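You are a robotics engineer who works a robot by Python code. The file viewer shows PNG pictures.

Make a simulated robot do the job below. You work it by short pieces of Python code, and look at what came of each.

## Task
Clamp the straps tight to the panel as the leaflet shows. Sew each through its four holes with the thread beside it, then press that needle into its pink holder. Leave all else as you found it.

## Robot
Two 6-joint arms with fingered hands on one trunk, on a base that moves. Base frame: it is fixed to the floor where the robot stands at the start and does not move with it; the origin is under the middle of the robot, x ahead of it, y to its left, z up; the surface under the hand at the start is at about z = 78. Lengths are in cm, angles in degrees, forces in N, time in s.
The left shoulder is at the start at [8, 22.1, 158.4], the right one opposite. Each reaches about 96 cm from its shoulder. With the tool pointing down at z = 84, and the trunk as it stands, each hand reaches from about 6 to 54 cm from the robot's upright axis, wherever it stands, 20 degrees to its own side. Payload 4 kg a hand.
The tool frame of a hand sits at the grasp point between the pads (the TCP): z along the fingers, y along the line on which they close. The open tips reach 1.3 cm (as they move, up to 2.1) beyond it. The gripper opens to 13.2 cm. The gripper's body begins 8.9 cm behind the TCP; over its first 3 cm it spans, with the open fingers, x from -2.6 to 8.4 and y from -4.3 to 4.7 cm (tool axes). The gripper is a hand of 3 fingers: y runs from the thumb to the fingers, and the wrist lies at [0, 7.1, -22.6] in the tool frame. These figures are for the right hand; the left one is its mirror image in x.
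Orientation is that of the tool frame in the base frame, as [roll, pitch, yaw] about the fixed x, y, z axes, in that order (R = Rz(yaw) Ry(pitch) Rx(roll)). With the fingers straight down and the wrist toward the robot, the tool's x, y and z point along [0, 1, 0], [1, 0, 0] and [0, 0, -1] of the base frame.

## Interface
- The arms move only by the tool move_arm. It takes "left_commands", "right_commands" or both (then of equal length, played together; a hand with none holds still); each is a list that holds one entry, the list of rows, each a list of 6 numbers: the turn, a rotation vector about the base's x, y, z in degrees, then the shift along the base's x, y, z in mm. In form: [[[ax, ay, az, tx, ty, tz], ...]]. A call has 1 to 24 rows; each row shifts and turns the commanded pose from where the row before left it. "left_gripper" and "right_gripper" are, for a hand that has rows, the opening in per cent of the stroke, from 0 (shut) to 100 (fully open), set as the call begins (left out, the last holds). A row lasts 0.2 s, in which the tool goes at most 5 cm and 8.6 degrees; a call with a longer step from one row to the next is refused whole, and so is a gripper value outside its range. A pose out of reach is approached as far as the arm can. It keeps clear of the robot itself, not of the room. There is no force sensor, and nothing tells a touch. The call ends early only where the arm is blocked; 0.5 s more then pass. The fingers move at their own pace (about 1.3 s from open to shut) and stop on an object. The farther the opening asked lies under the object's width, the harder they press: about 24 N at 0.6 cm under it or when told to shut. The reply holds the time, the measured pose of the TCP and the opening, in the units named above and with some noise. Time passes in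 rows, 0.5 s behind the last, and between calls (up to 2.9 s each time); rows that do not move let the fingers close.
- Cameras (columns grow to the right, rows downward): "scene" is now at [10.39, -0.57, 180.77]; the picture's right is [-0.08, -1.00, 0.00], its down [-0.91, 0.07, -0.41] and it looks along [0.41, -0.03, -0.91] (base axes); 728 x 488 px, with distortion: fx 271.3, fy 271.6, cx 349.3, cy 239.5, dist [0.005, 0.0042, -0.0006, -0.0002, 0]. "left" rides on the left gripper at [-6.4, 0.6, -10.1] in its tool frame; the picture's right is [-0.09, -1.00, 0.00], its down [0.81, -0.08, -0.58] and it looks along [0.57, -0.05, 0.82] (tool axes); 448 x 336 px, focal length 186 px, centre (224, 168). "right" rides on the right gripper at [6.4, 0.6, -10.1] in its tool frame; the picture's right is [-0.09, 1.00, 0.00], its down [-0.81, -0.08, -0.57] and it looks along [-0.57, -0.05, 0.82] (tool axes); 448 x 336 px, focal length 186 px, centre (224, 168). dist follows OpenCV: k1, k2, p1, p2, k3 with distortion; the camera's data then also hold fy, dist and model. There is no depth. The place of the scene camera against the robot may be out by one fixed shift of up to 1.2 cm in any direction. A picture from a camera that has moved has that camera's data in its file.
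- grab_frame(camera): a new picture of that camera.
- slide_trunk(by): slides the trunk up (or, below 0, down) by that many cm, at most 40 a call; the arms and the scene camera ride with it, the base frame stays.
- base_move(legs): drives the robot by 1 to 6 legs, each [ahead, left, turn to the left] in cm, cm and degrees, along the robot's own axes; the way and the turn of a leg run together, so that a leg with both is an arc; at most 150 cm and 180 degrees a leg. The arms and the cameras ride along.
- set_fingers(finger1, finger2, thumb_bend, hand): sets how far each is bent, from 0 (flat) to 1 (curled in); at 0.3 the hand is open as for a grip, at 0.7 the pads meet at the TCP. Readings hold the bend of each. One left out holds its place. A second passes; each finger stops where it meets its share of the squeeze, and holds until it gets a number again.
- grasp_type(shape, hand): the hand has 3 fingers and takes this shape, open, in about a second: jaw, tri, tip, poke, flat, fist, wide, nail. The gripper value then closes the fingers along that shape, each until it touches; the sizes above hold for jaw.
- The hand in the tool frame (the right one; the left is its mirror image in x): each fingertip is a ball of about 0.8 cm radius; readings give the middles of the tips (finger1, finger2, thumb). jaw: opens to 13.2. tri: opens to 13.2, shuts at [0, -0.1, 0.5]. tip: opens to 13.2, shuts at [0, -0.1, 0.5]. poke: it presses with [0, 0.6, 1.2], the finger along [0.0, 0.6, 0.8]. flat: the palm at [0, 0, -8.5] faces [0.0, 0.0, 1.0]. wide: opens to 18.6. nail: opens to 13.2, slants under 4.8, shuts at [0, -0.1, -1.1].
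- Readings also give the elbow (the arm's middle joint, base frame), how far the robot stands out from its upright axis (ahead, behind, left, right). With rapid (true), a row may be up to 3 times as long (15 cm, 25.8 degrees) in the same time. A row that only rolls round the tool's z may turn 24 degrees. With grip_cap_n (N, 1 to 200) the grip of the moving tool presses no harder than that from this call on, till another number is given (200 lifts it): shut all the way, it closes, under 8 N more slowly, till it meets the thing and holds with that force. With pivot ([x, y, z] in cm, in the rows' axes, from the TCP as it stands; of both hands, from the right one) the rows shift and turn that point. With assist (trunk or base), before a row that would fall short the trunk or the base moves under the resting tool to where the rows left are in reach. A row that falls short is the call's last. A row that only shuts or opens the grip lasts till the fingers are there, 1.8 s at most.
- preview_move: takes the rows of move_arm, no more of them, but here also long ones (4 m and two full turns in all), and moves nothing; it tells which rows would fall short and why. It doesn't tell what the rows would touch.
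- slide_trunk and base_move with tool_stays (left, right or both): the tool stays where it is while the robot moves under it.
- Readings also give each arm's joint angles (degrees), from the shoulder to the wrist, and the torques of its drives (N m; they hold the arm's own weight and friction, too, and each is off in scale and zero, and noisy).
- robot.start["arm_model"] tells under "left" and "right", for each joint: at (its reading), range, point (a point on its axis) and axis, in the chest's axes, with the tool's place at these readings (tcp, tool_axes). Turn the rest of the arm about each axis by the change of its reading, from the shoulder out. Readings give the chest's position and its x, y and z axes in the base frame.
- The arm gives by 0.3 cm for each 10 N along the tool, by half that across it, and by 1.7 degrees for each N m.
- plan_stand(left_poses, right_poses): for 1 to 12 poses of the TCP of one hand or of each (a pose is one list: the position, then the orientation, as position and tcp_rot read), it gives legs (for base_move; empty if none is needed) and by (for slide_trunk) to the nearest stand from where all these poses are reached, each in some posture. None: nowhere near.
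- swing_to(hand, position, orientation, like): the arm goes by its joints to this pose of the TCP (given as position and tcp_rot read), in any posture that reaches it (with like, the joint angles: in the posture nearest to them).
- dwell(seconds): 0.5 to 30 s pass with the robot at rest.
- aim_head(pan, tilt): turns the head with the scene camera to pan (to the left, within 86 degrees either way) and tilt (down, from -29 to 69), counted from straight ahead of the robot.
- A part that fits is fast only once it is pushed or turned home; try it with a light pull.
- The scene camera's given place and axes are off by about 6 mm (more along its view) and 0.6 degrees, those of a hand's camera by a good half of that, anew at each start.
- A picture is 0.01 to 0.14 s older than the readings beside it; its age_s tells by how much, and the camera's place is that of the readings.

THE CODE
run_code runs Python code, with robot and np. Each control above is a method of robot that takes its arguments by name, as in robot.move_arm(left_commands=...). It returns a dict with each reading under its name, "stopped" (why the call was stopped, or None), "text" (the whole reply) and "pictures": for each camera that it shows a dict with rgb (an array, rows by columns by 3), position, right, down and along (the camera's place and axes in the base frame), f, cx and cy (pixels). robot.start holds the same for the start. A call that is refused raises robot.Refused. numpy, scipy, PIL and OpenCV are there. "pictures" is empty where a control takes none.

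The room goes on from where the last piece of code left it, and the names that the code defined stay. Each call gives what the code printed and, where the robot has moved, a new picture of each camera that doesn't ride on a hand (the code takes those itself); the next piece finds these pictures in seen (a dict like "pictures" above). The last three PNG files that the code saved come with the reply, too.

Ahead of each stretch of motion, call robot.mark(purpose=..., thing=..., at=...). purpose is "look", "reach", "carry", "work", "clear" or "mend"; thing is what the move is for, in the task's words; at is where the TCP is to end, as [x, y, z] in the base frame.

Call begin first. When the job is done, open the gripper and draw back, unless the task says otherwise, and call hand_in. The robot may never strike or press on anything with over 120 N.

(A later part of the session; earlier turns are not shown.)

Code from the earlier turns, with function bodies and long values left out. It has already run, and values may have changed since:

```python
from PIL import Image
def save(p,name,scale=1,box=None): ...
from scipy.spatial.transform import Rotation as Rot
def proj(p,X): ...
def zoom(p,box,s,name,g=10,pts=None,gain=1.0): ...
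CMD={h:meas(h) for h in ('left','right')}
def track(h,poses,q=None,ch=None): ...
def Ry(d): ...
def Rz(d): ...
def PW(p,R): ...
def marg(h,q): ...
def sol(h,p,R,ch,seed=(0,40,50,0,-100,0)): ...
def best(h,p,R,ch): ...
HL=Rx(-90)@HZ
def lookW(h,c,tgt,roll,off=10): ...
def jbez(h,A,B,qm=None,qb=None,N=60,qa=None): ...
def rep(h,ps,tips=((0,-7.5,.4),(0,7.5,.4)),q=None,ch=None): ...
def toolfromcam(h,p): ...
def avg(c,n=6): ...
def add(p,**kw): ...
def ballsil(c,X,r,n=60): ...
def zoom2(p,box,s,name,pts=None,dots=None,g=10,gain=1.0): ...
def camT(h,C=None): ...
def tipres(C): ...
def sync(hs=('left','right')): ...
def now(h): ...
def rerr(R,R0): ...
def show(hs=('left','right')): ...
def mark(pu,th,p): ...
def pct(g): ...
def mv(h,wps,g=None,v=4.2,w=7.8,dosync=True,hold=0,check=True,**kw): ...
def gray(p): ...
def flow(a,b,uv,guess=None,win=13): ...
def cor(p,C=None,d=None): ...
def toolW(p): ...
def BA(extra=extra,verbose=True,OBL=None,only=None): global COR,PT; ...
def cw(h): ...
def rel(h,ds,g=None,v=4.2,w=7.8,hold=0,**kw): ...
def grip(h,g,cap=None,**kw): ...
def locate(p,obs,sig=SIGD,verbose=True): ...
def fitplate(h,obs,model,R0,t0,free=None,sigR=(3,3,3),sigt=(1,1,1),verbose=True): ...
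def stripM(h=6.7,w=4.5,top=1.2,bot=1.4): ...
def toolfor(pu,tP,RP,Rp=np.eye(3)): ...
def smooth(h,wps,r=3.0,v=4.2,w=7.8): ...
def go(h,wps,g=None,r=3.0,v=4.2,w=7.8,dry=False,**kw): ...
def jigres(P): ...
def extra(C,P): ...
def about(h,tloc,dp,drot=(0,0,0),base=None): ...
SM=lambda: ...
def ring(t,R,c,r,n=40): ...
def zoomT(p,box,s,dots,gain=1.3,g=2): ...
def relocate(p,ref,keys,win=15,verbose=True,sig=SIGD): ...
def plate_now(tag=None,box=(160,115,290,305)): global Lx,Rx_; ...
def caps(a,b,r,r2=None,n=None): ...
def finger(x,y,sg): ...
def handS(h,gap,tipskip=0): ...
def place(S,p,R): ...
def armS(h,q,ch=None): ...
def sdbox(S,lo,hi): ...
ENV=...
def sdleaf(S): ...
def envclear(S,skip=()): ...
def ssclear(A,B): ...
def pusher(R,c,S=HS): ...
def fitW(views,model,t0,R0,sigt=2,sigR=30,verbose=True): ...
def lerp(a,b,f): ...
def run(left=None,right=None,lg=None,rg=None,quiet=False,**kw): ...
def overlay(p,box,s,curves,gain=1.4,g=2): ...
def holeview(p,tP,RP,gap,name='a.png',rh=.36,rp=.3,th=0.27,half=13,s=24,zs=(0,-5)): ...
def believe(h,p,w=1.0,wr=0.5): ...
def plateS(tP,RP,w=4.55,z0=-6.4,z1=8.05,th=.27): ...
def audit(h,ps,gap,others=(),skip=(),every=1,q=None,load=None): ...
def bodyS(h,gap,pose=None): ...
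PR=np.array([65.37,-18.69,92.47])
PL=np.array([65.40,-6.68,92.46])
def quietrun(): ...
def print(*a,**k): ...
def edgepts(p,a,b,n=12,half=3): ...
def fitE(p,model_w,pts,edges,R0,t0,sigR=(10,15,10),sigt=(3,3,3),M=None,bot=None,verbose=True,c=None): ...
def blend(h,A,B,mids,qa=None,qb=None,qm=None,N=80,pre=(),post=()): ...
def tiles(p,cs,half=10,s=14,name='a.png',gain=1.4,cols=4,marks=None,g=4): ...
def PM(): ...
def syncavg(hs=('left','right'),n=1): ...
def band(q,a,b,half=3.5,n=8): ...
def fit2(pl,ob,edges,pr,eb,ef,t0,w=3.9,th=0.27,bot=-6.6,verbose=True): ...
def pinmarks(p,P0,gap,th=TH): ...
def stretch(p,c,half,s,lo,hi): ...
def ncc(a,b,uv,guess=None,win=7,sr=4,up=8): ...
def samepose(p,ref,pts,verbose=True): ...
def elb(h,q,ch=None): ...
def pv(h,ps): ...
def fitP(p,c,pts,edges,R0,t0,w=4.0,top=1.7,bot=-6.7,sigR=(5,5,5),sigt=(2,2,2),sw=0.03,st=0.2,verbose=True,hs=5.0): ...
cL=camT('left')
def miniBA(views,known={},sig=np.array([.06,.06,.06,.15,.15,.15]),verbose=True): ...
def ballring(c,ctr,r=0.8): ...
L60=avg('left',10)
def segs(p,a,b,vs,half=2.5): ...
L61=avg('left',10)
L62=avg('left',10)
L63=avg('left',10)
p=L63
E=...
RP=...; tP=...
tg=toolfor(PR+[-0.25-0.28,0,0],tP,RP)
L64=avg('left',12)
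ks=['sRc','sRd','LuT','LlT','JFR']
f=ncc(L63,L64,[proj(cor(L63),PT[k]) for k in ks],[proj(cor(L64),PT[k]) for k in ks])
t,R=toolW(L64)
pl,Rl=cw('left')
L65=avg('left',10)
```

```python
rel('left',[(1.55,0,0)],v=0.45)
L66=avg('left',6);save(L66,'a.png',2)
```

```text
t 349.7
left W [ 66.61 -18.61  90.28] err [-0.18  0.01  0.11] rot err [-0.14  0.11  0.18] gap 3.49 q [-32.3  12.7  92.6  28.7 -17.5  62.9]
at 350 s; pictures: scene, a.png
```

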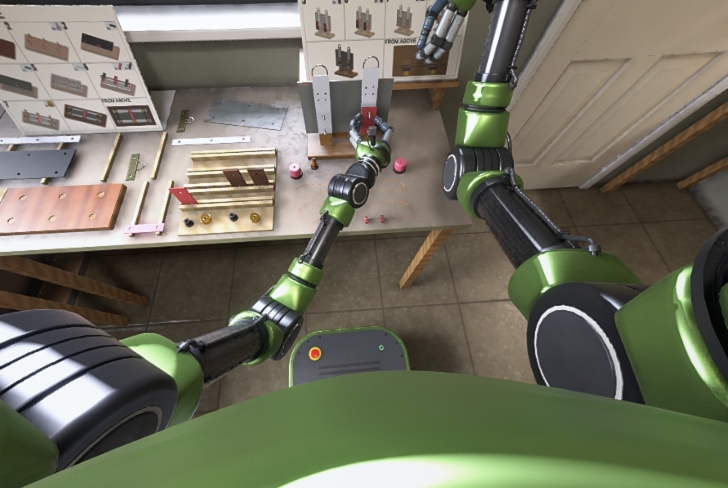

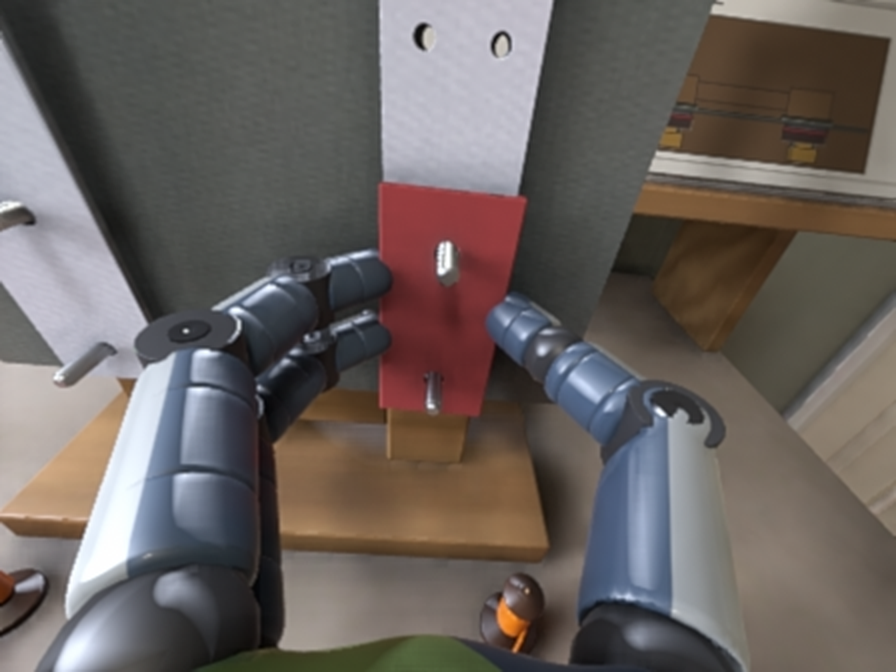

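```python
Image.fromarray(np.hstack([zoom(L60,(60,65,160,165),6,None,gain=1.2),zoom(L61,(60,65,160,165),6,None,gain=1.2)])).save('a.png')
save(L62,'b.png',2)
```

```text
at 350 s; pictures: a.png, b.png
```

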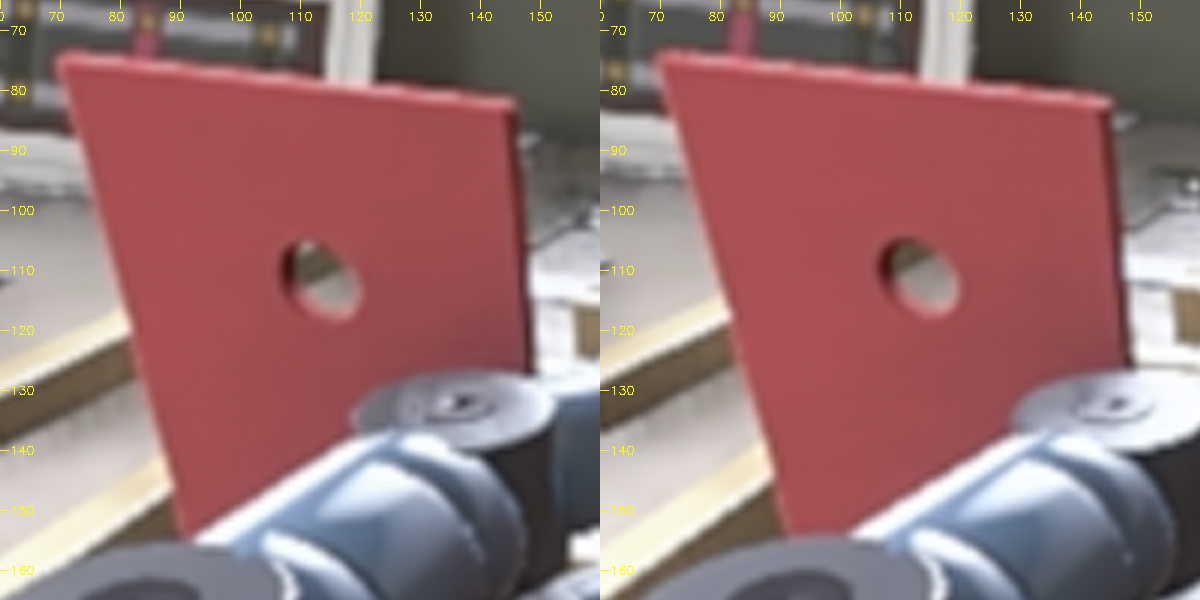

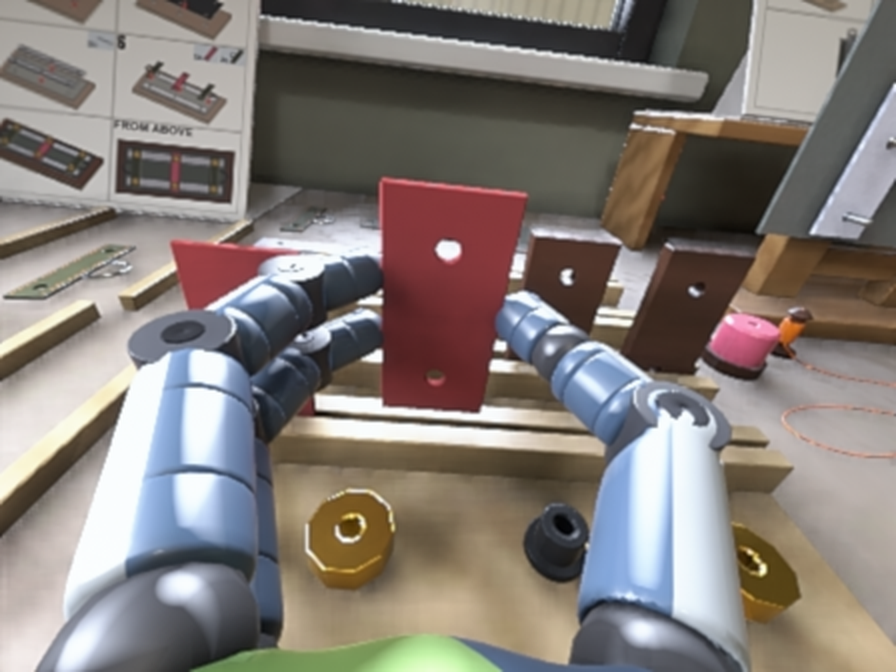

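```python
p=L60
E={'L':edgepts(p,(71,80),(88,143)),'R':edgepts(p,(144.3,86),(147,124),half=1.2),'T':edgepts(p,(74,77),(141,83.5),half=1.2)}
t1,R1_=fitP(p,cor(p),{'u':(113.4,111.6)},E,np.eye(3),np.array([49.4,30.85,85.48]),w=3.93,top=1.78,sw=0.02,st=0.05,sigt=(1,1,0.06))
print([ (t1+R1_@[0.14,0,z]).round(2) for z in (1.8,0,-2.2)])
Gp=t1+R1_@[0.14,0,-2.2]-[0.55,0.0,0]
pl,Rl=cw('left')
ps=smooth('left',[((62.3,-18.3,90.3),Rl),((52,4,90.4),HL),((51.3,14,90.5),HL),((47.3,24,88.5),HL),((46.6,Gp[1]-.1,84.2),HL),(Gp+[0,-0.1,0],HL)],r=2.5)
Q,E_=track('left',ps);print([elb('left',q).tolist() for q in Q])
audit('left',ps,4.9,every=1)
```

```text
u [50.12 31.1  85.48] rot(roll,pitch,twist) [0.21 2.64 3.03] w,bot,top 3.927818722095729 -6.7 1.7715127798857713 sd [0.16 0.08 0.04 0.44 0.91 1.77] res [-0.2  0.1] 0.52
[array([50.34, 31.11, 87.27]), array([50.26, 31.11, 85.47]), array([50.16, 31.12, 83.27])]
[[16.1, 16.6, -36.1], [13.0, 18.5, -37.0], [10.4, 20.4, -37.5], [7.7, 22.0, -37.6], [4.9, 23.0, -37.6], [2.2, 23.5, -37.3], [-0.3, 23.3, -36.9], [-1.9, 22.1, -36.6], [-1.7, 20.7, -36.6], [-0.7, 19.6, -36.7], [0.0, 18.5, -36.8], [1.1, 17.9, -36.9], [2.7, 18.0, -37.2], [4.4, 19.2, -37.4], [6.3, 21.2, -37.6], [7.0, 22.1, -37.7]]
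[ 64.8 -18.5  90.2] [-33.  11.  95.  27. -18.  65.]  env 1.8 strapR [] 
[ 61.5 -16.5  90.3] [-33.   5. 102.  24. -19.  67.]  env 3.2 pinRu [] 
[ 59.8 -12.9  90.3] [-30.  -0. 108.  32. -21.  60.]  env 5.0 pinLu [] 
[58.1 -9.3 90.3] [-26.  -5. 113.  40. -24.  53.]  env 6.0 pinLu [] 
[56.4 -5.6 90.4] [-21.  -9. 117.  49. -27.  45.]  env 7.5 bobL [] 
[54.8 -2.  90.4] [-15. -14. 121.  57. -31.  37.]  env 6.4 brown [] 
[53.1  1.7 90.4] [ -9. -17. 124.  65. -36.  30.]  env 3.8 brown [] 
[51.9  5.5 90.4] [ -0. -20. 126.  72. -43.  24.]  env 2.0 brown [] 
[51.6  9.5 90.5] [  9. -19. 126.  77. -52.  21.]  env 2.1 brown [] 
[51.2 13.5 90.4] [ 18. -18. 125.  80. -60.  19.]  env 2.4 brown [] 
[50.  17.3 89.8] [ 27. -18. 124.  84. -68.  17.]  env 3.2 brown [] 
[48.5 20.9 89.1] [ 35. -17. 122.  86. -77.  15.]  env 2.8 red [] 
[47.3 24.6 88. ] [ 43. -15. 118.  89. -84.  13.]  env 0.7 red [] 
[46.9 28.  86. ] [ 48. -12. 112.  90. -89.  10.]  env 0.8 red [] 
[47.7 31.  83.9] [ 50.  -8. 105.  90. -91.   7.]  env 0.5 red [] 
[49.6 31.  83.3] [ 48.  -6. 102.  90. -89.   6.]  env 0.2 red []
at 350 s; pictures: none, as the robot has not moved
```

```python
ps=smooth('left',[((62.3,-18.3,90.3),Rl),((52,4,90.4),HL),((51.3,14,90.5),HL),((47.0,24,88.5),HL),((46.2,30.85,84.4),Ry(1.5)@HL),((49.25,30.9,83.3),Ry(1.5)@HL)],r=2.2)
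mark('clear','first red pad',(62.3,-18.3,90.3))
run(left=[CMD['left']]*2+ps[:2],lg=pct(4.9),quiet=True)
L67=avg('left',4);save(L67,'c.png',2)
mark('reach','second red pad',(49.4,30.9,83.3))
run(left=ps[2:]+[ps[-1]])
L68=avg('left',10);zoom(L68,(160,80,300,210),7,'a.png',gain=1.3);save(L68,'b.png',2)
```

```text
t 356.2
left W [49.27 30.93 83.44] err [0.02 0.03 0.14] rot err [-0.02 -0.06  0.17] gap 4.92 q [ 48.5  -7.2 104.5  89.1 -89.3   8.1]
at 356 s; pictures: scene, c.png, a.png, b.png
```

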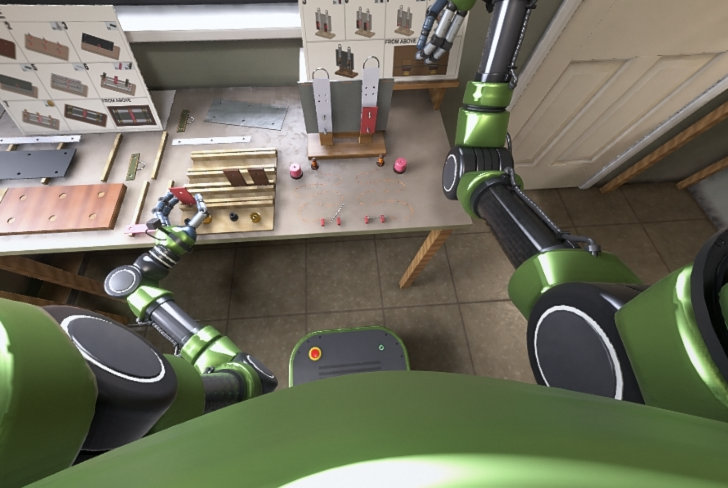

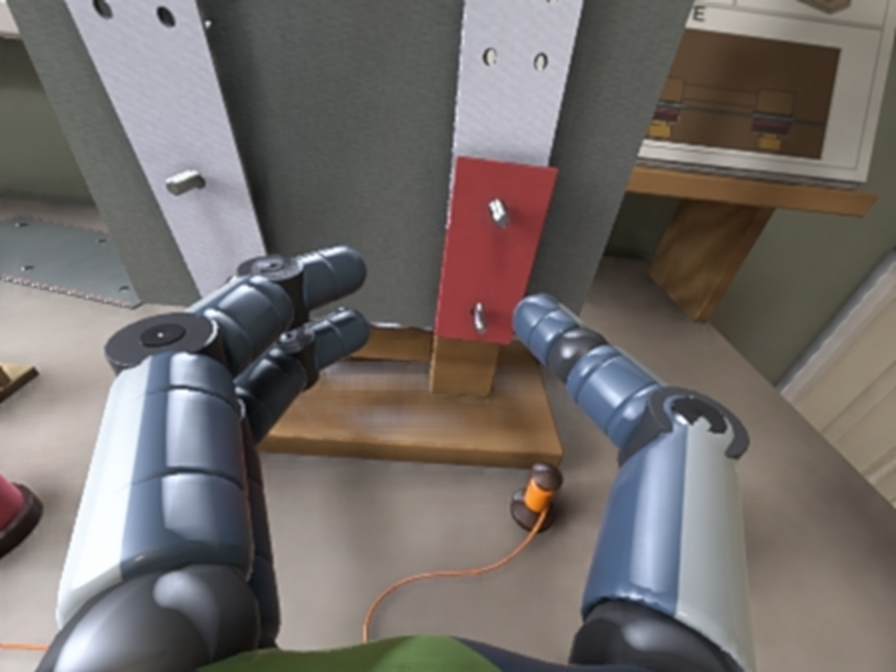

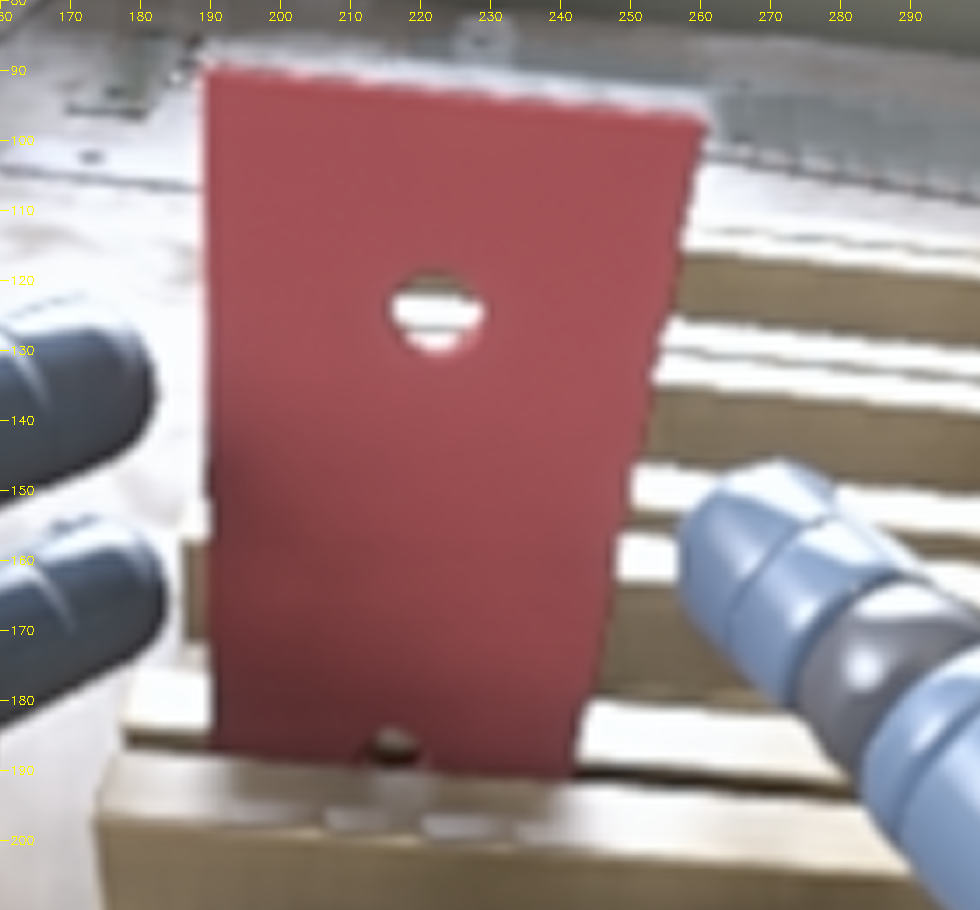

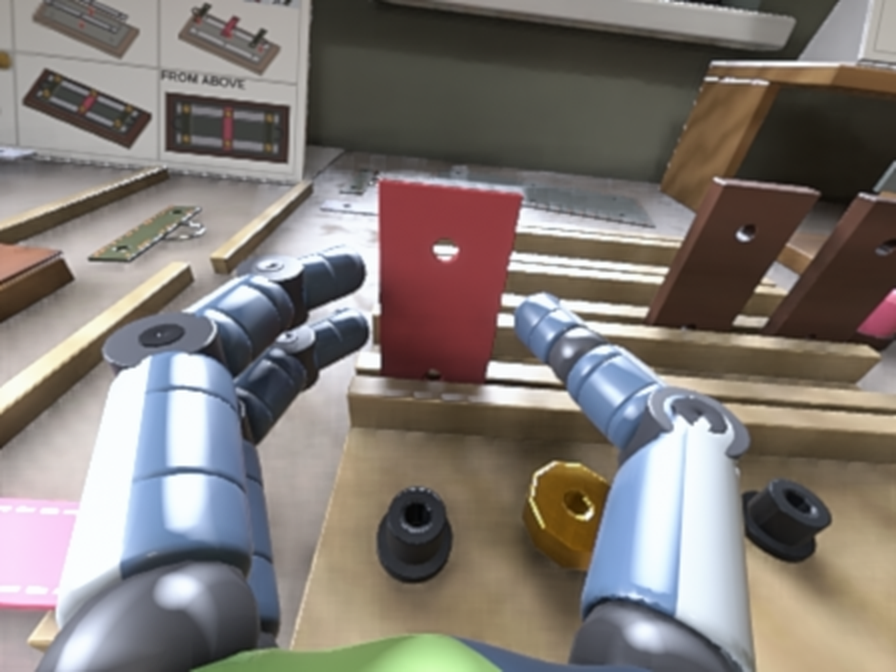

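```python
pl,Rl=cw('left');tg=(pl+[-0.07,0,0],Rl)
r=run(left=[PW(*tg)],lg=0,grip_cap_n=6,quiet=True)
if r['left_finger_gap']>4.0: r=grip('left',0,cap=6)
print(r['left_finger_gap'],r['left_fingertips']);show(['left'])
assert 3.62<r['left_finger_gap']<3.95
mark('carry','second red pad',(66.6,-6.7,90.2))
rel('left',[(0.05,0,2.6)],v=1.0)
L69=avg('left',10);zoom(L69,(160,80,300,220),7,'a.png',gain=1.3);
```

```text
3.68 [[-1.23, 2.56, 0.54], [1.13, 2.6, 0.47], [-0.06, -2.71, 0.39]]
left W [49.13 30.83 83.4 ] err [-0.05 -0.07  0.1 ] rot err [ 0.02 -0.12  0.13] gap 3.68 q [ 48.7  -7.3 104.7  89.1 -89.6   8.2]
t 361.7
left W [49.17 30.88 85.89] err [-0.06 -0.02 -0.01] rot err [-0.04 -0.02  0.16] gap 3.69 q [ 48.6  -7.1 108.8  89.  -89.5  12.5]
at 362 s; pictures: scene, a.png
```

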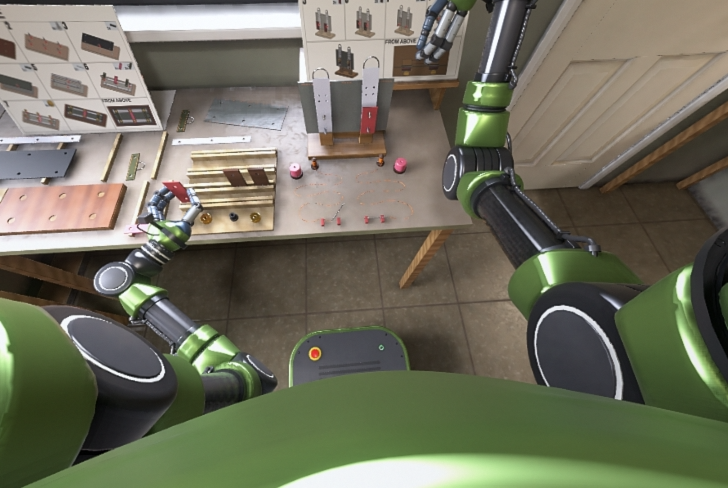

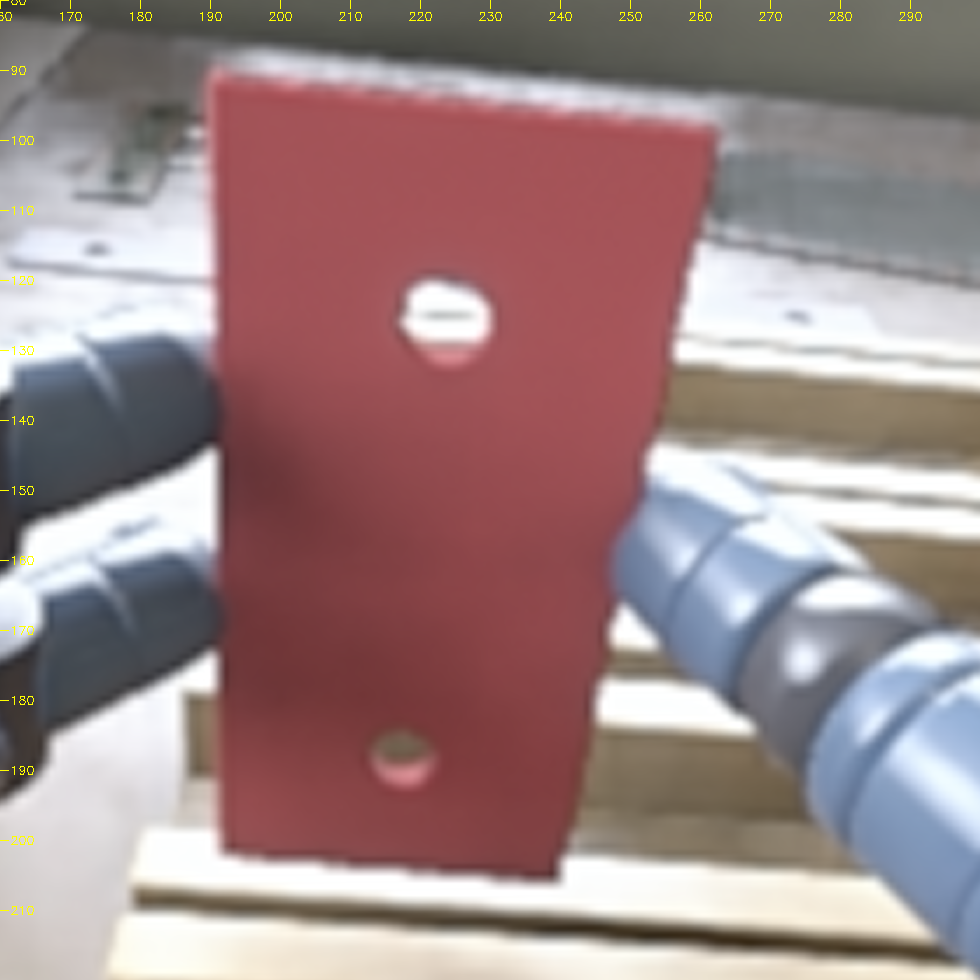

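```python
del ENV['red']
p=L69
E={'L':segs(p,(190.0,92),(191.4,200),[(94,99),(181,189)]),'R':segs(p,(262.6,99),(240,205),[(100,112),(134,141),(186,199)]),'T':edgepts(p,(195,91.8),(258,98.3),half=1.3),'B':edgepts(p,(195,202.6),(236,205.6))}
tP,RP=fitP(p,cL,{'u':(223.8,126.1),'l':(217.6,188.5)},E,HL.T,np.array([-2.2,0,0.2]),w=3.93,top=1.76,bot=-6.8,sw=0.03,st=0.05,sigR=(5,2,2))
tg=toolfor(PL+[-1.0-0.28,0,0],tP,RP)
ps=smooth('left',[((49.6,25,89.3),HL),((51.0,14,90.5),HL),((51.6,5.5,90.4),HL),((61.5,-5.5,90.3),tg[1]),tg],r=3,v=3.5)
Q,E_=track('left',ps);print([elb('left',q).tolist() for q in Q][:9])
audit('left',ps,3.8,load=plateS(tP,RP,4,-6.8,1.8,.3),every=2)
run(left=ps+[ps[-1]]*2)
L70=avg('left',10);save(L70,'b.png',2.5)
c=cor(L70);ks=['sLc','sLd','RuT','RlT','JFL','JFR']
cs=[proj(c,PT[k]) for k in ks];print(np.round(cs,1))
tiles(L70,cs+[(224,125),(217,188)],half=10,s=16,marks=[(cs,(0,255,0))],gain=1.1);
```

```text
u [-2.25 -0.09  0.13] rot(roll,pitch,twist) [-0.11 -1.54 -1.26] w,bot,top 3.9163786415951236 -6.766038872022784 1.7946975791632693 sd [0.05 0.01 0.1  0.11 0.53 0.68] res [ 0.2 -0.2  0.2 -0.5] 0.57
[[6.2, 21.1, -37.6], [4.8, 20.0, -37.5], [3.2, 19.1, -37.3], [1.6, 18.7, -37.1], [0.2, 18.8, -36.9], [-1.1, 19.4, -36.7], [-2.0, 20.4, -36.5], [-2.2, 21.7, -36.5], [-0.6, 22.7, -36.9]]
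[49.3 29.4 86.7] [ 46.  -8. 111.  89. -88.  13.]  env 4.2 rails [] load 1.7 rails []
[49.8 23.4 89.4] [ 38. -13. 119.  87. -79.  16.]  env 3.7 brown [] load 4.0 brown []
[50.6 16.8 90.2] [ 25. -18. 124.  83. -67.  18.]  env 2.7 brown [] load 2.9 brown []
[51.3 10.1 90.5] [ 10. -20. 126.  77. -53.  21.]  env 2.3 brown [] load 2.3 brown []
[53.2  3.8 90.4] [ -4. -18. 124.  68. -40.  28.]  env 2.6 brown [] load 4.1 brown []
[57.6 -1.2 90.3] [-14.  -9. 118.  56. -32.  38.]  env 5.1 brown [] load 4.4 holdL []
[62.4 -5.9 90.3] [-19.  -1. 109.  47. -28.  47.]  env 2.7 pinLu [] load 2.5 pinLl []
[63.9 -6.6 90.2] [-20.   2. 106.  47. -28.  47.]  env 2.0 pinLu [] load 1.0 pinLu []
t 368.2
left W [63.92 -6.7  90.24] err [-0.01 -0.11  0.03] rot err [-0.14  0.06 -0.17] gap 3.69 q [-19.9   1.3 107.3  47.  -27.6  46.9]
[[216.2  19.9]
 [246.5  23.6]
 [401.4 136.1]
 [361.1 190. ]
 [152.3 236.2]
 [378.8 252.6]]
at 368 s; pictures: scene, b.png, a.png
```

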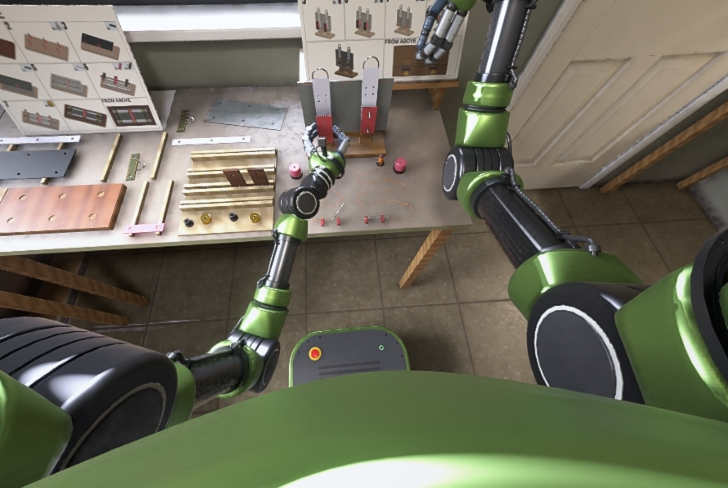

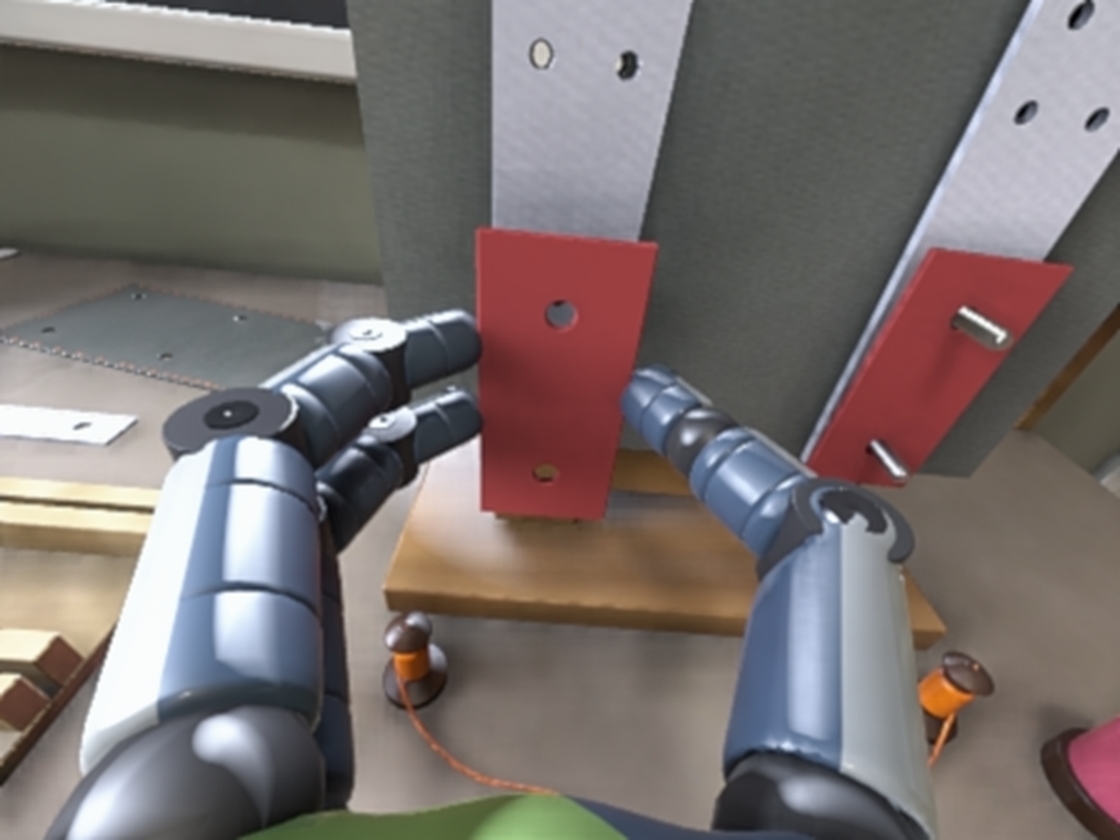

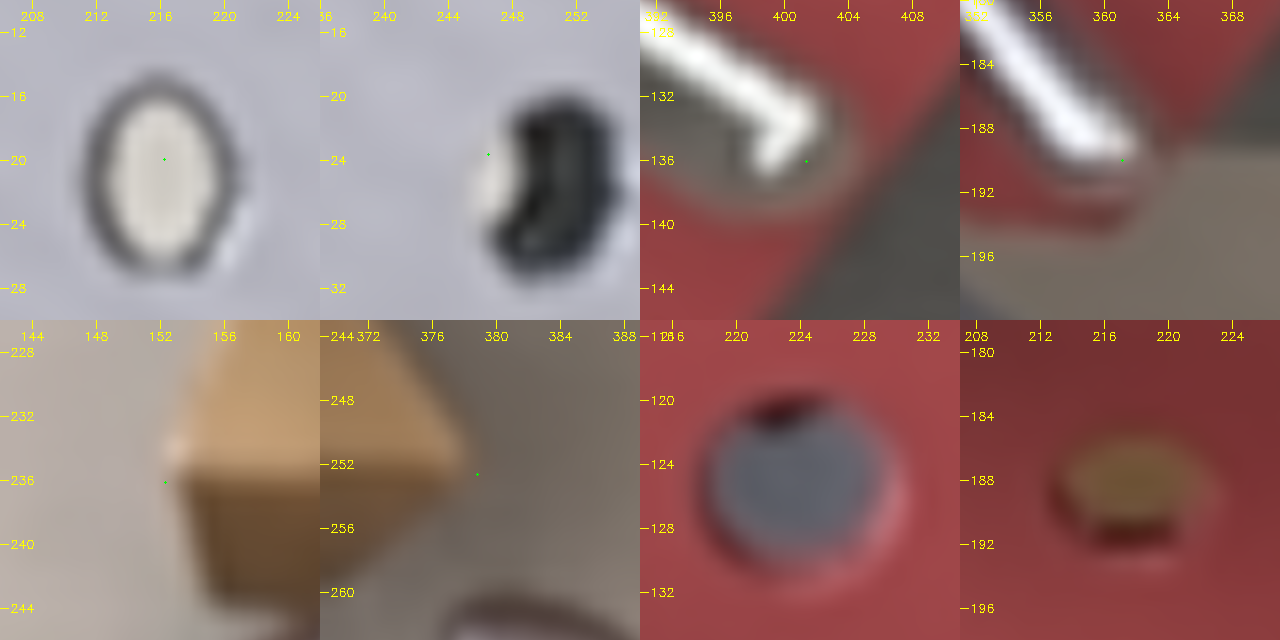

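```python
p=L70
print([proj(cor(p),PT[k]).round(1) for k in ('sRc','sRd')])
tiles(p,[(410,45),(439,48)],half=8,s=16,cols=2,name='b.png')
locate(p,{'RuT':(400.9,135.4),'RlT':(360.7,190),'JFL':(152.4,235.4),'JFR':(378.4,251.9),'sRc':(410.3,44.8)})
E={'L':edgepts(p,(190.2,94),(190.8,120)),'R':edgepts(p,(262.4,100),(254,142)),'T':edgepts(p,(205,93),(255,98),half=1.3),'B':edgepts(p,(202,204.2),(236,206.8))}
tP,RP=fitP(p,cL,{'u':(224.1,126.0),'l':(217.9,189.0)},E,HL.T,np.array([-2.2,0,0.1]),w=3.93,top=1.76,bot=-6.8,sw=0.03,st=0.05,sigR=(5,2,2))
t,R=toolW(p);print(t,cw('left')[0],rerr(R,cw('left')[1]),'hole',t+R@tP-PL,Rot.from_matrix(R@RP).as_euler('zyx',degrees=True))
believe('left',p)
tg=toolfor(PL+[-0.25-0.28,0,0],tP,RP)
mv('left',[tg],v=0.5,w=1,dosync=False,hold=2)
L71=avg('left',12)
holeview(L71,tP,RP,0.25,'a.png',th=0.28);
ks=['sRc','RuT','RlT','JFR','JFL']
f=ncc(L70,L71,[proj(cor(L70),PT[k]) for k in ks],[proj(cor(L71),PT[k]) for k in ks]);print(f[:,2])
locate(L71,{k:tuple(x[:2]) for k,x in zip(ks,f) if x[2]>.85})
t,R=toolW(L71);print('hole',t+R@tP-PL,t+R@(tP+RP@[0,0,-5])-PL)
```

```text
[array([410.4,  43.6]), array([438.,  47.])]
locate [-0.06  0.03  0.01 -0.12  0.03 -0.02] res px [ 0.1  0.7  0.1 -0.2  0.2  0.2 -0.1  0.3 -0.2 -0.7]
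u [-2.23 -0.08  0.19] rot(roll,pitch,twist) [-0.42 -0.07  0.57] w,bot,top 3.935814858712536 -6.822201810058722 1.7770259252019929 sd [0.05 0.01 0.12 0.22 0.76 0.89] res [-1.4 -0.4 -0.3  0.4] 0.55
[63.87 -6.67 90.25] [63.93 -6.59 90.21] [-0.25  0.1  -0.2 ] hole [-1.27 -0.05  0.01] [ 1.65  1.56 -0.57]
t 372.6
left W [64.62 -6.65 90.31] err [-0.06 -0.07  0.08] rot err [0.05 0.08 0.26] gap 3.59 q [-18.6   2.2 105.6  53.5 -28.6  39.6]
[0.99 0.98 0.98 0.98 1.  ]
locate [ 0.01  0.02 -0.06 -0.08  0.14  0.02] res px [-0.3  0.  -0.   0.   0.3  0.3  0.2 -0.1 -0.1 -0.1]
hole [-0.57 -0.03  0.03] [-0.59 -0.03 -4.97]
at 373 s; pictures: scene, b.png, a.png
```

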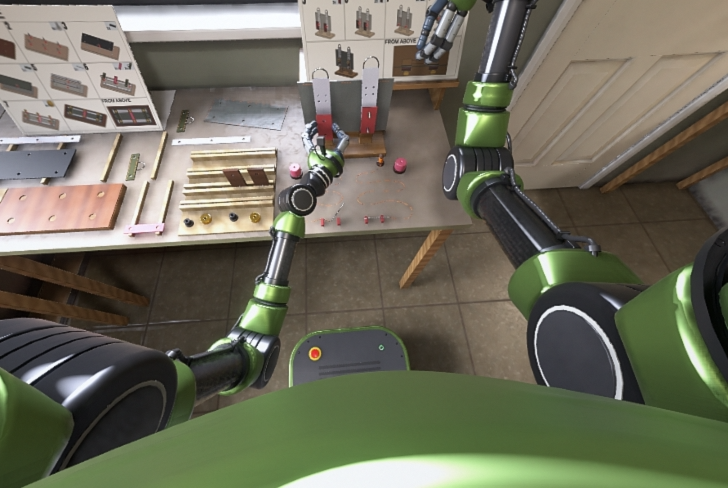

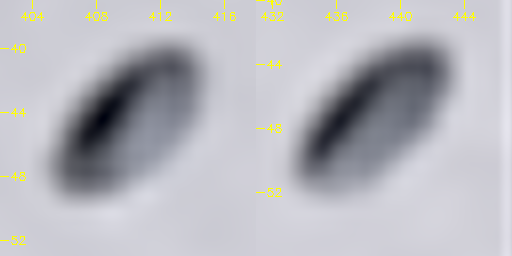

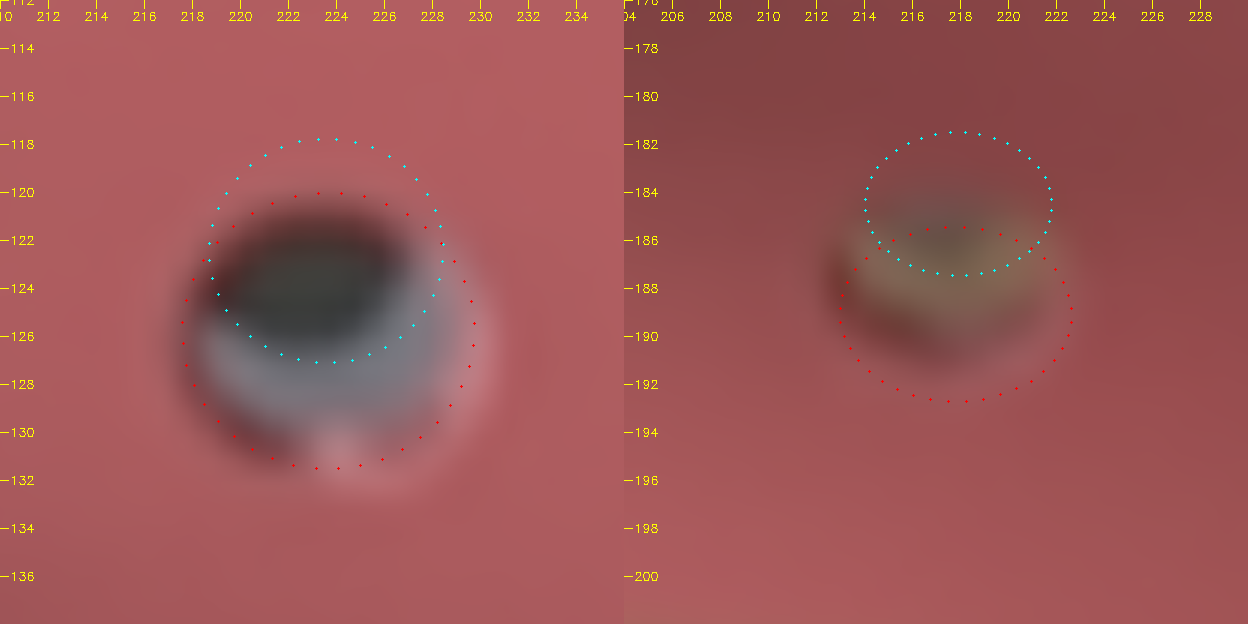

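```python
pl,Rl=cw('left')
run(left=[PW(pl+d,Rl) for d in ([0.05,0.06,-0.025],[0.25,0.06,-0.025],[0.5,0.06,-0.025],[0.75,0.06,-0.025])])
L72=avg('left',8)
holeview(L72,tP,RP,-0.5,'a.png',th=0.28);save(L72,'b.png',2)
```

```text
t 376.9
left W [65.4  -6.57 90.23] err [-0.02 -0.05  0.03] rot err [0.08 0.15 0.35] gap 3.61 q [-18.2   3.2 104.3  54.3 -28.7  38.8]
at 377 s; pictures: scene, a.png, b.png
```

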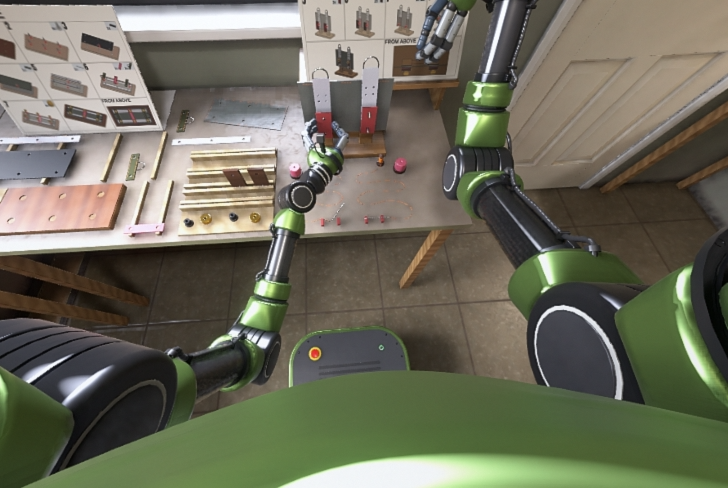

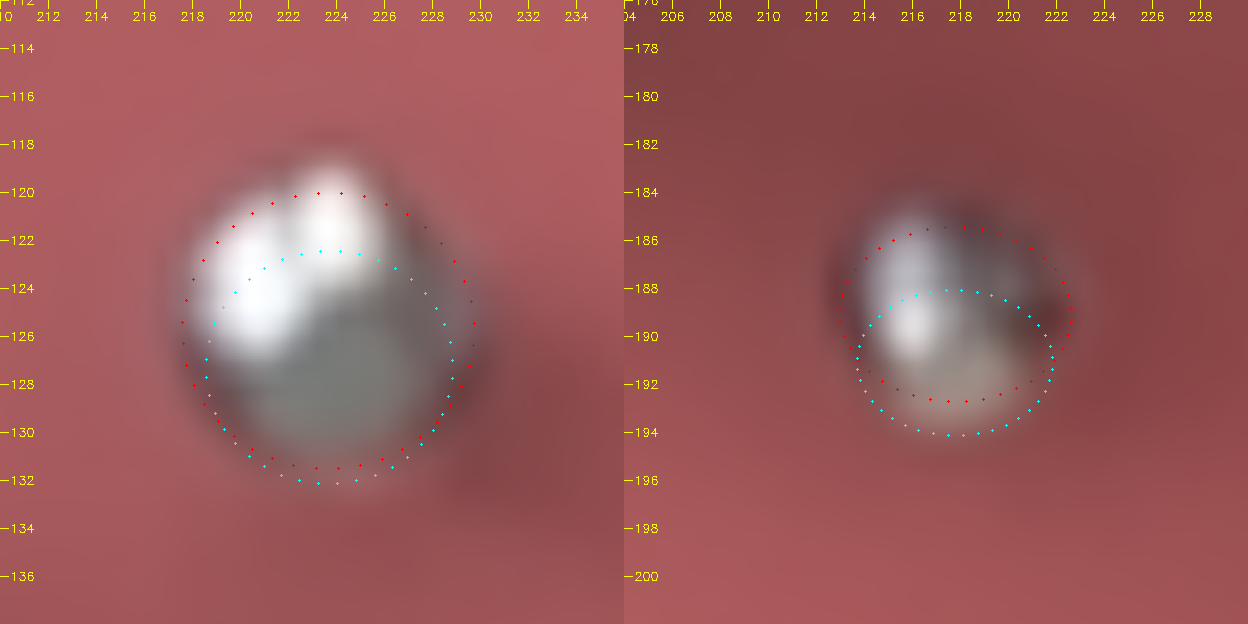

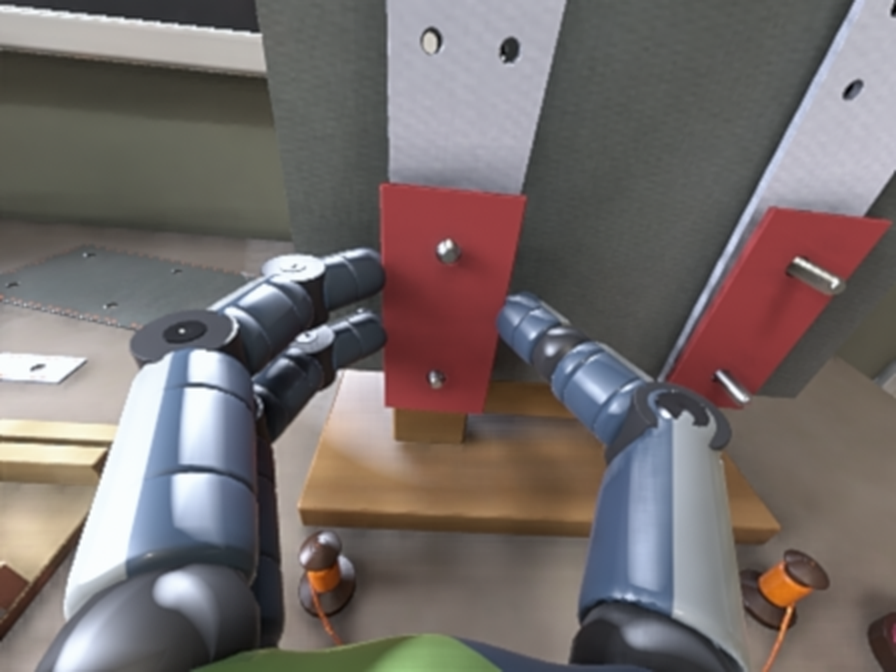

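```python
rel('left',[(1.25,0,0)],v=0.42)
L73=avg('left',6);save(L73,'a.png',2)
```

```text
t 381.0
left W [66.51 -6.61 90.37] err [-0.16 -0.09  0.16] rot err [0.07 0.21 0.29] gap 3.62 q [-17.6   4.9 102.3  55.5 -28.9  37.6]
at 381 s; pictures: scene, a.png
```

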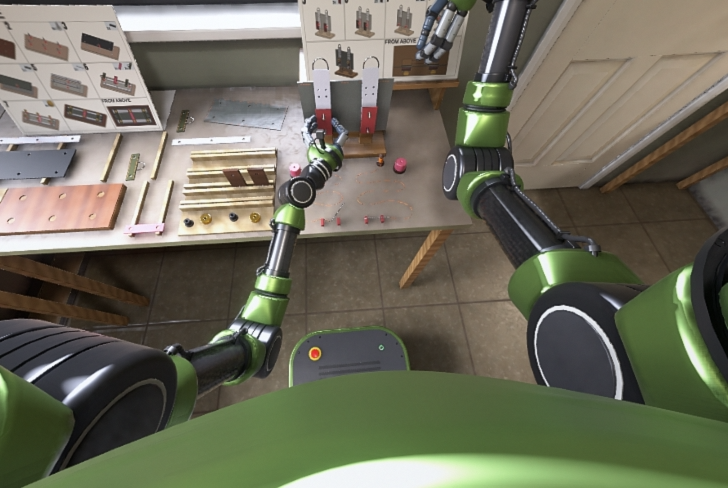

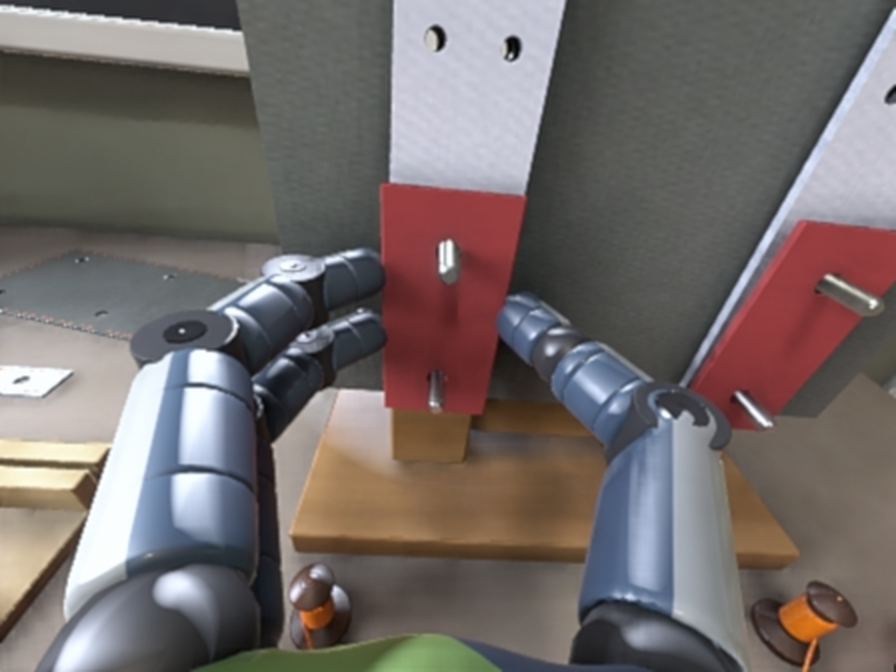

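```python
ENV['stackL']=((66.9,-8.7,85.6),(68.2,-4.7,94.4));ENV['stackR']=((66.9,-20.7,85.6),(68.2,-16.7,94.4))
pl,Rl=cw('left')
ps=smooth('left',[((62.0,-6.4,90.2),Rl),((51.8,4,88),HL),((51.0,11.75,84.0),HL),((53.6,11.75,83.7),HL)],r=2.0)
Q,E_=track('left',ps);print([elb('left',q).tolist() for q in Q])
audit('left',ps,4.7,every=1)
```

```text
[[12.6, 20.6, -37.2], [9.1, 21.6, -37.6], [5.9, 22.5, -37.6], [2.7, 23.1, -37.4], [-0.4, 23.1, -36.9], [-2.6, 22.2, -36.4], [-2.7, 20.9, -36.3], [-1.5, 20.0, -36.6], [0.2, 20.6, -37.0]]
[64.8 -6.5 90.2] [-18.   3. 104.  56. -29.  38.]  env 1.1 stackL [] 
[61.3 -5.6 90. ] [-18.  -3. 110.  55. -29.  39.]  env 3.8 pinLl [] 
[58.6 -3.  89.5] [-15.  -8. 114.  59. -31.  34.]  env 5.7 pinLl [] 
[56.1 -0.3 88.9] [-12. -13. 118.  65. -33.  29.]  env 4.1 brown [] 
[53.5  2.3 88.4] [ -7. -17. 121.  71. -36.  23.]  env 2.8 brown [] 
[51.7  5.3 87.3] [ -1. -21. 121.  77. -41.  16.]  env 1.6 brown [] 
[51.3  8.6 85.6] [  7. -21. 119.  83. -48.  11.]  env 1.6 brown [] 
[51.8 11.7 84. ] [ 14. -19. 115.  86. -55.   7.]  env 1.2 brown [] 
[53.6 11.8 83.7] [ 13. -17. 112.  86. -54.   7.]  env -0.7 brown []
at 381 s; pictures: none, as the robot has not moved
```

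```python
ps=smooth('left',[((62.0,-6.4,90.2),Rl),((51.8,4,88),HL),((51.0,11.75,84.0),HL),((53.0,11.75,83.7),HL)],r=1.8)
mark('clear','second red pad',(62.0,-6.4,90.2))
run(left=[CMD['left']]*2+ps[:2],lg=pct(4.55),quiet=True)
L74=avg('left',4);save(L74,'c.png',2)
mark('reach','first brown plate',(54.4,11.8,83.7))
run(left=ps[2:]+[ps[-1]])
L75=avg('left',10);zoom(L75,(80,70,300,210),5,'a.png',gain=1.5);save(L75,'b.png',2)
```

```text
t 385.2
left W [52.78 11.66 83.75] err [-0.22 -0.09  0.05] rot err [ 0.02 -0.04  0.05] gap 4.53 q [ 13.1 -18.3 113.9  86.3 -54.    6.4]
at 385 s; pictures: scene, c.png, a.png, b.png
```

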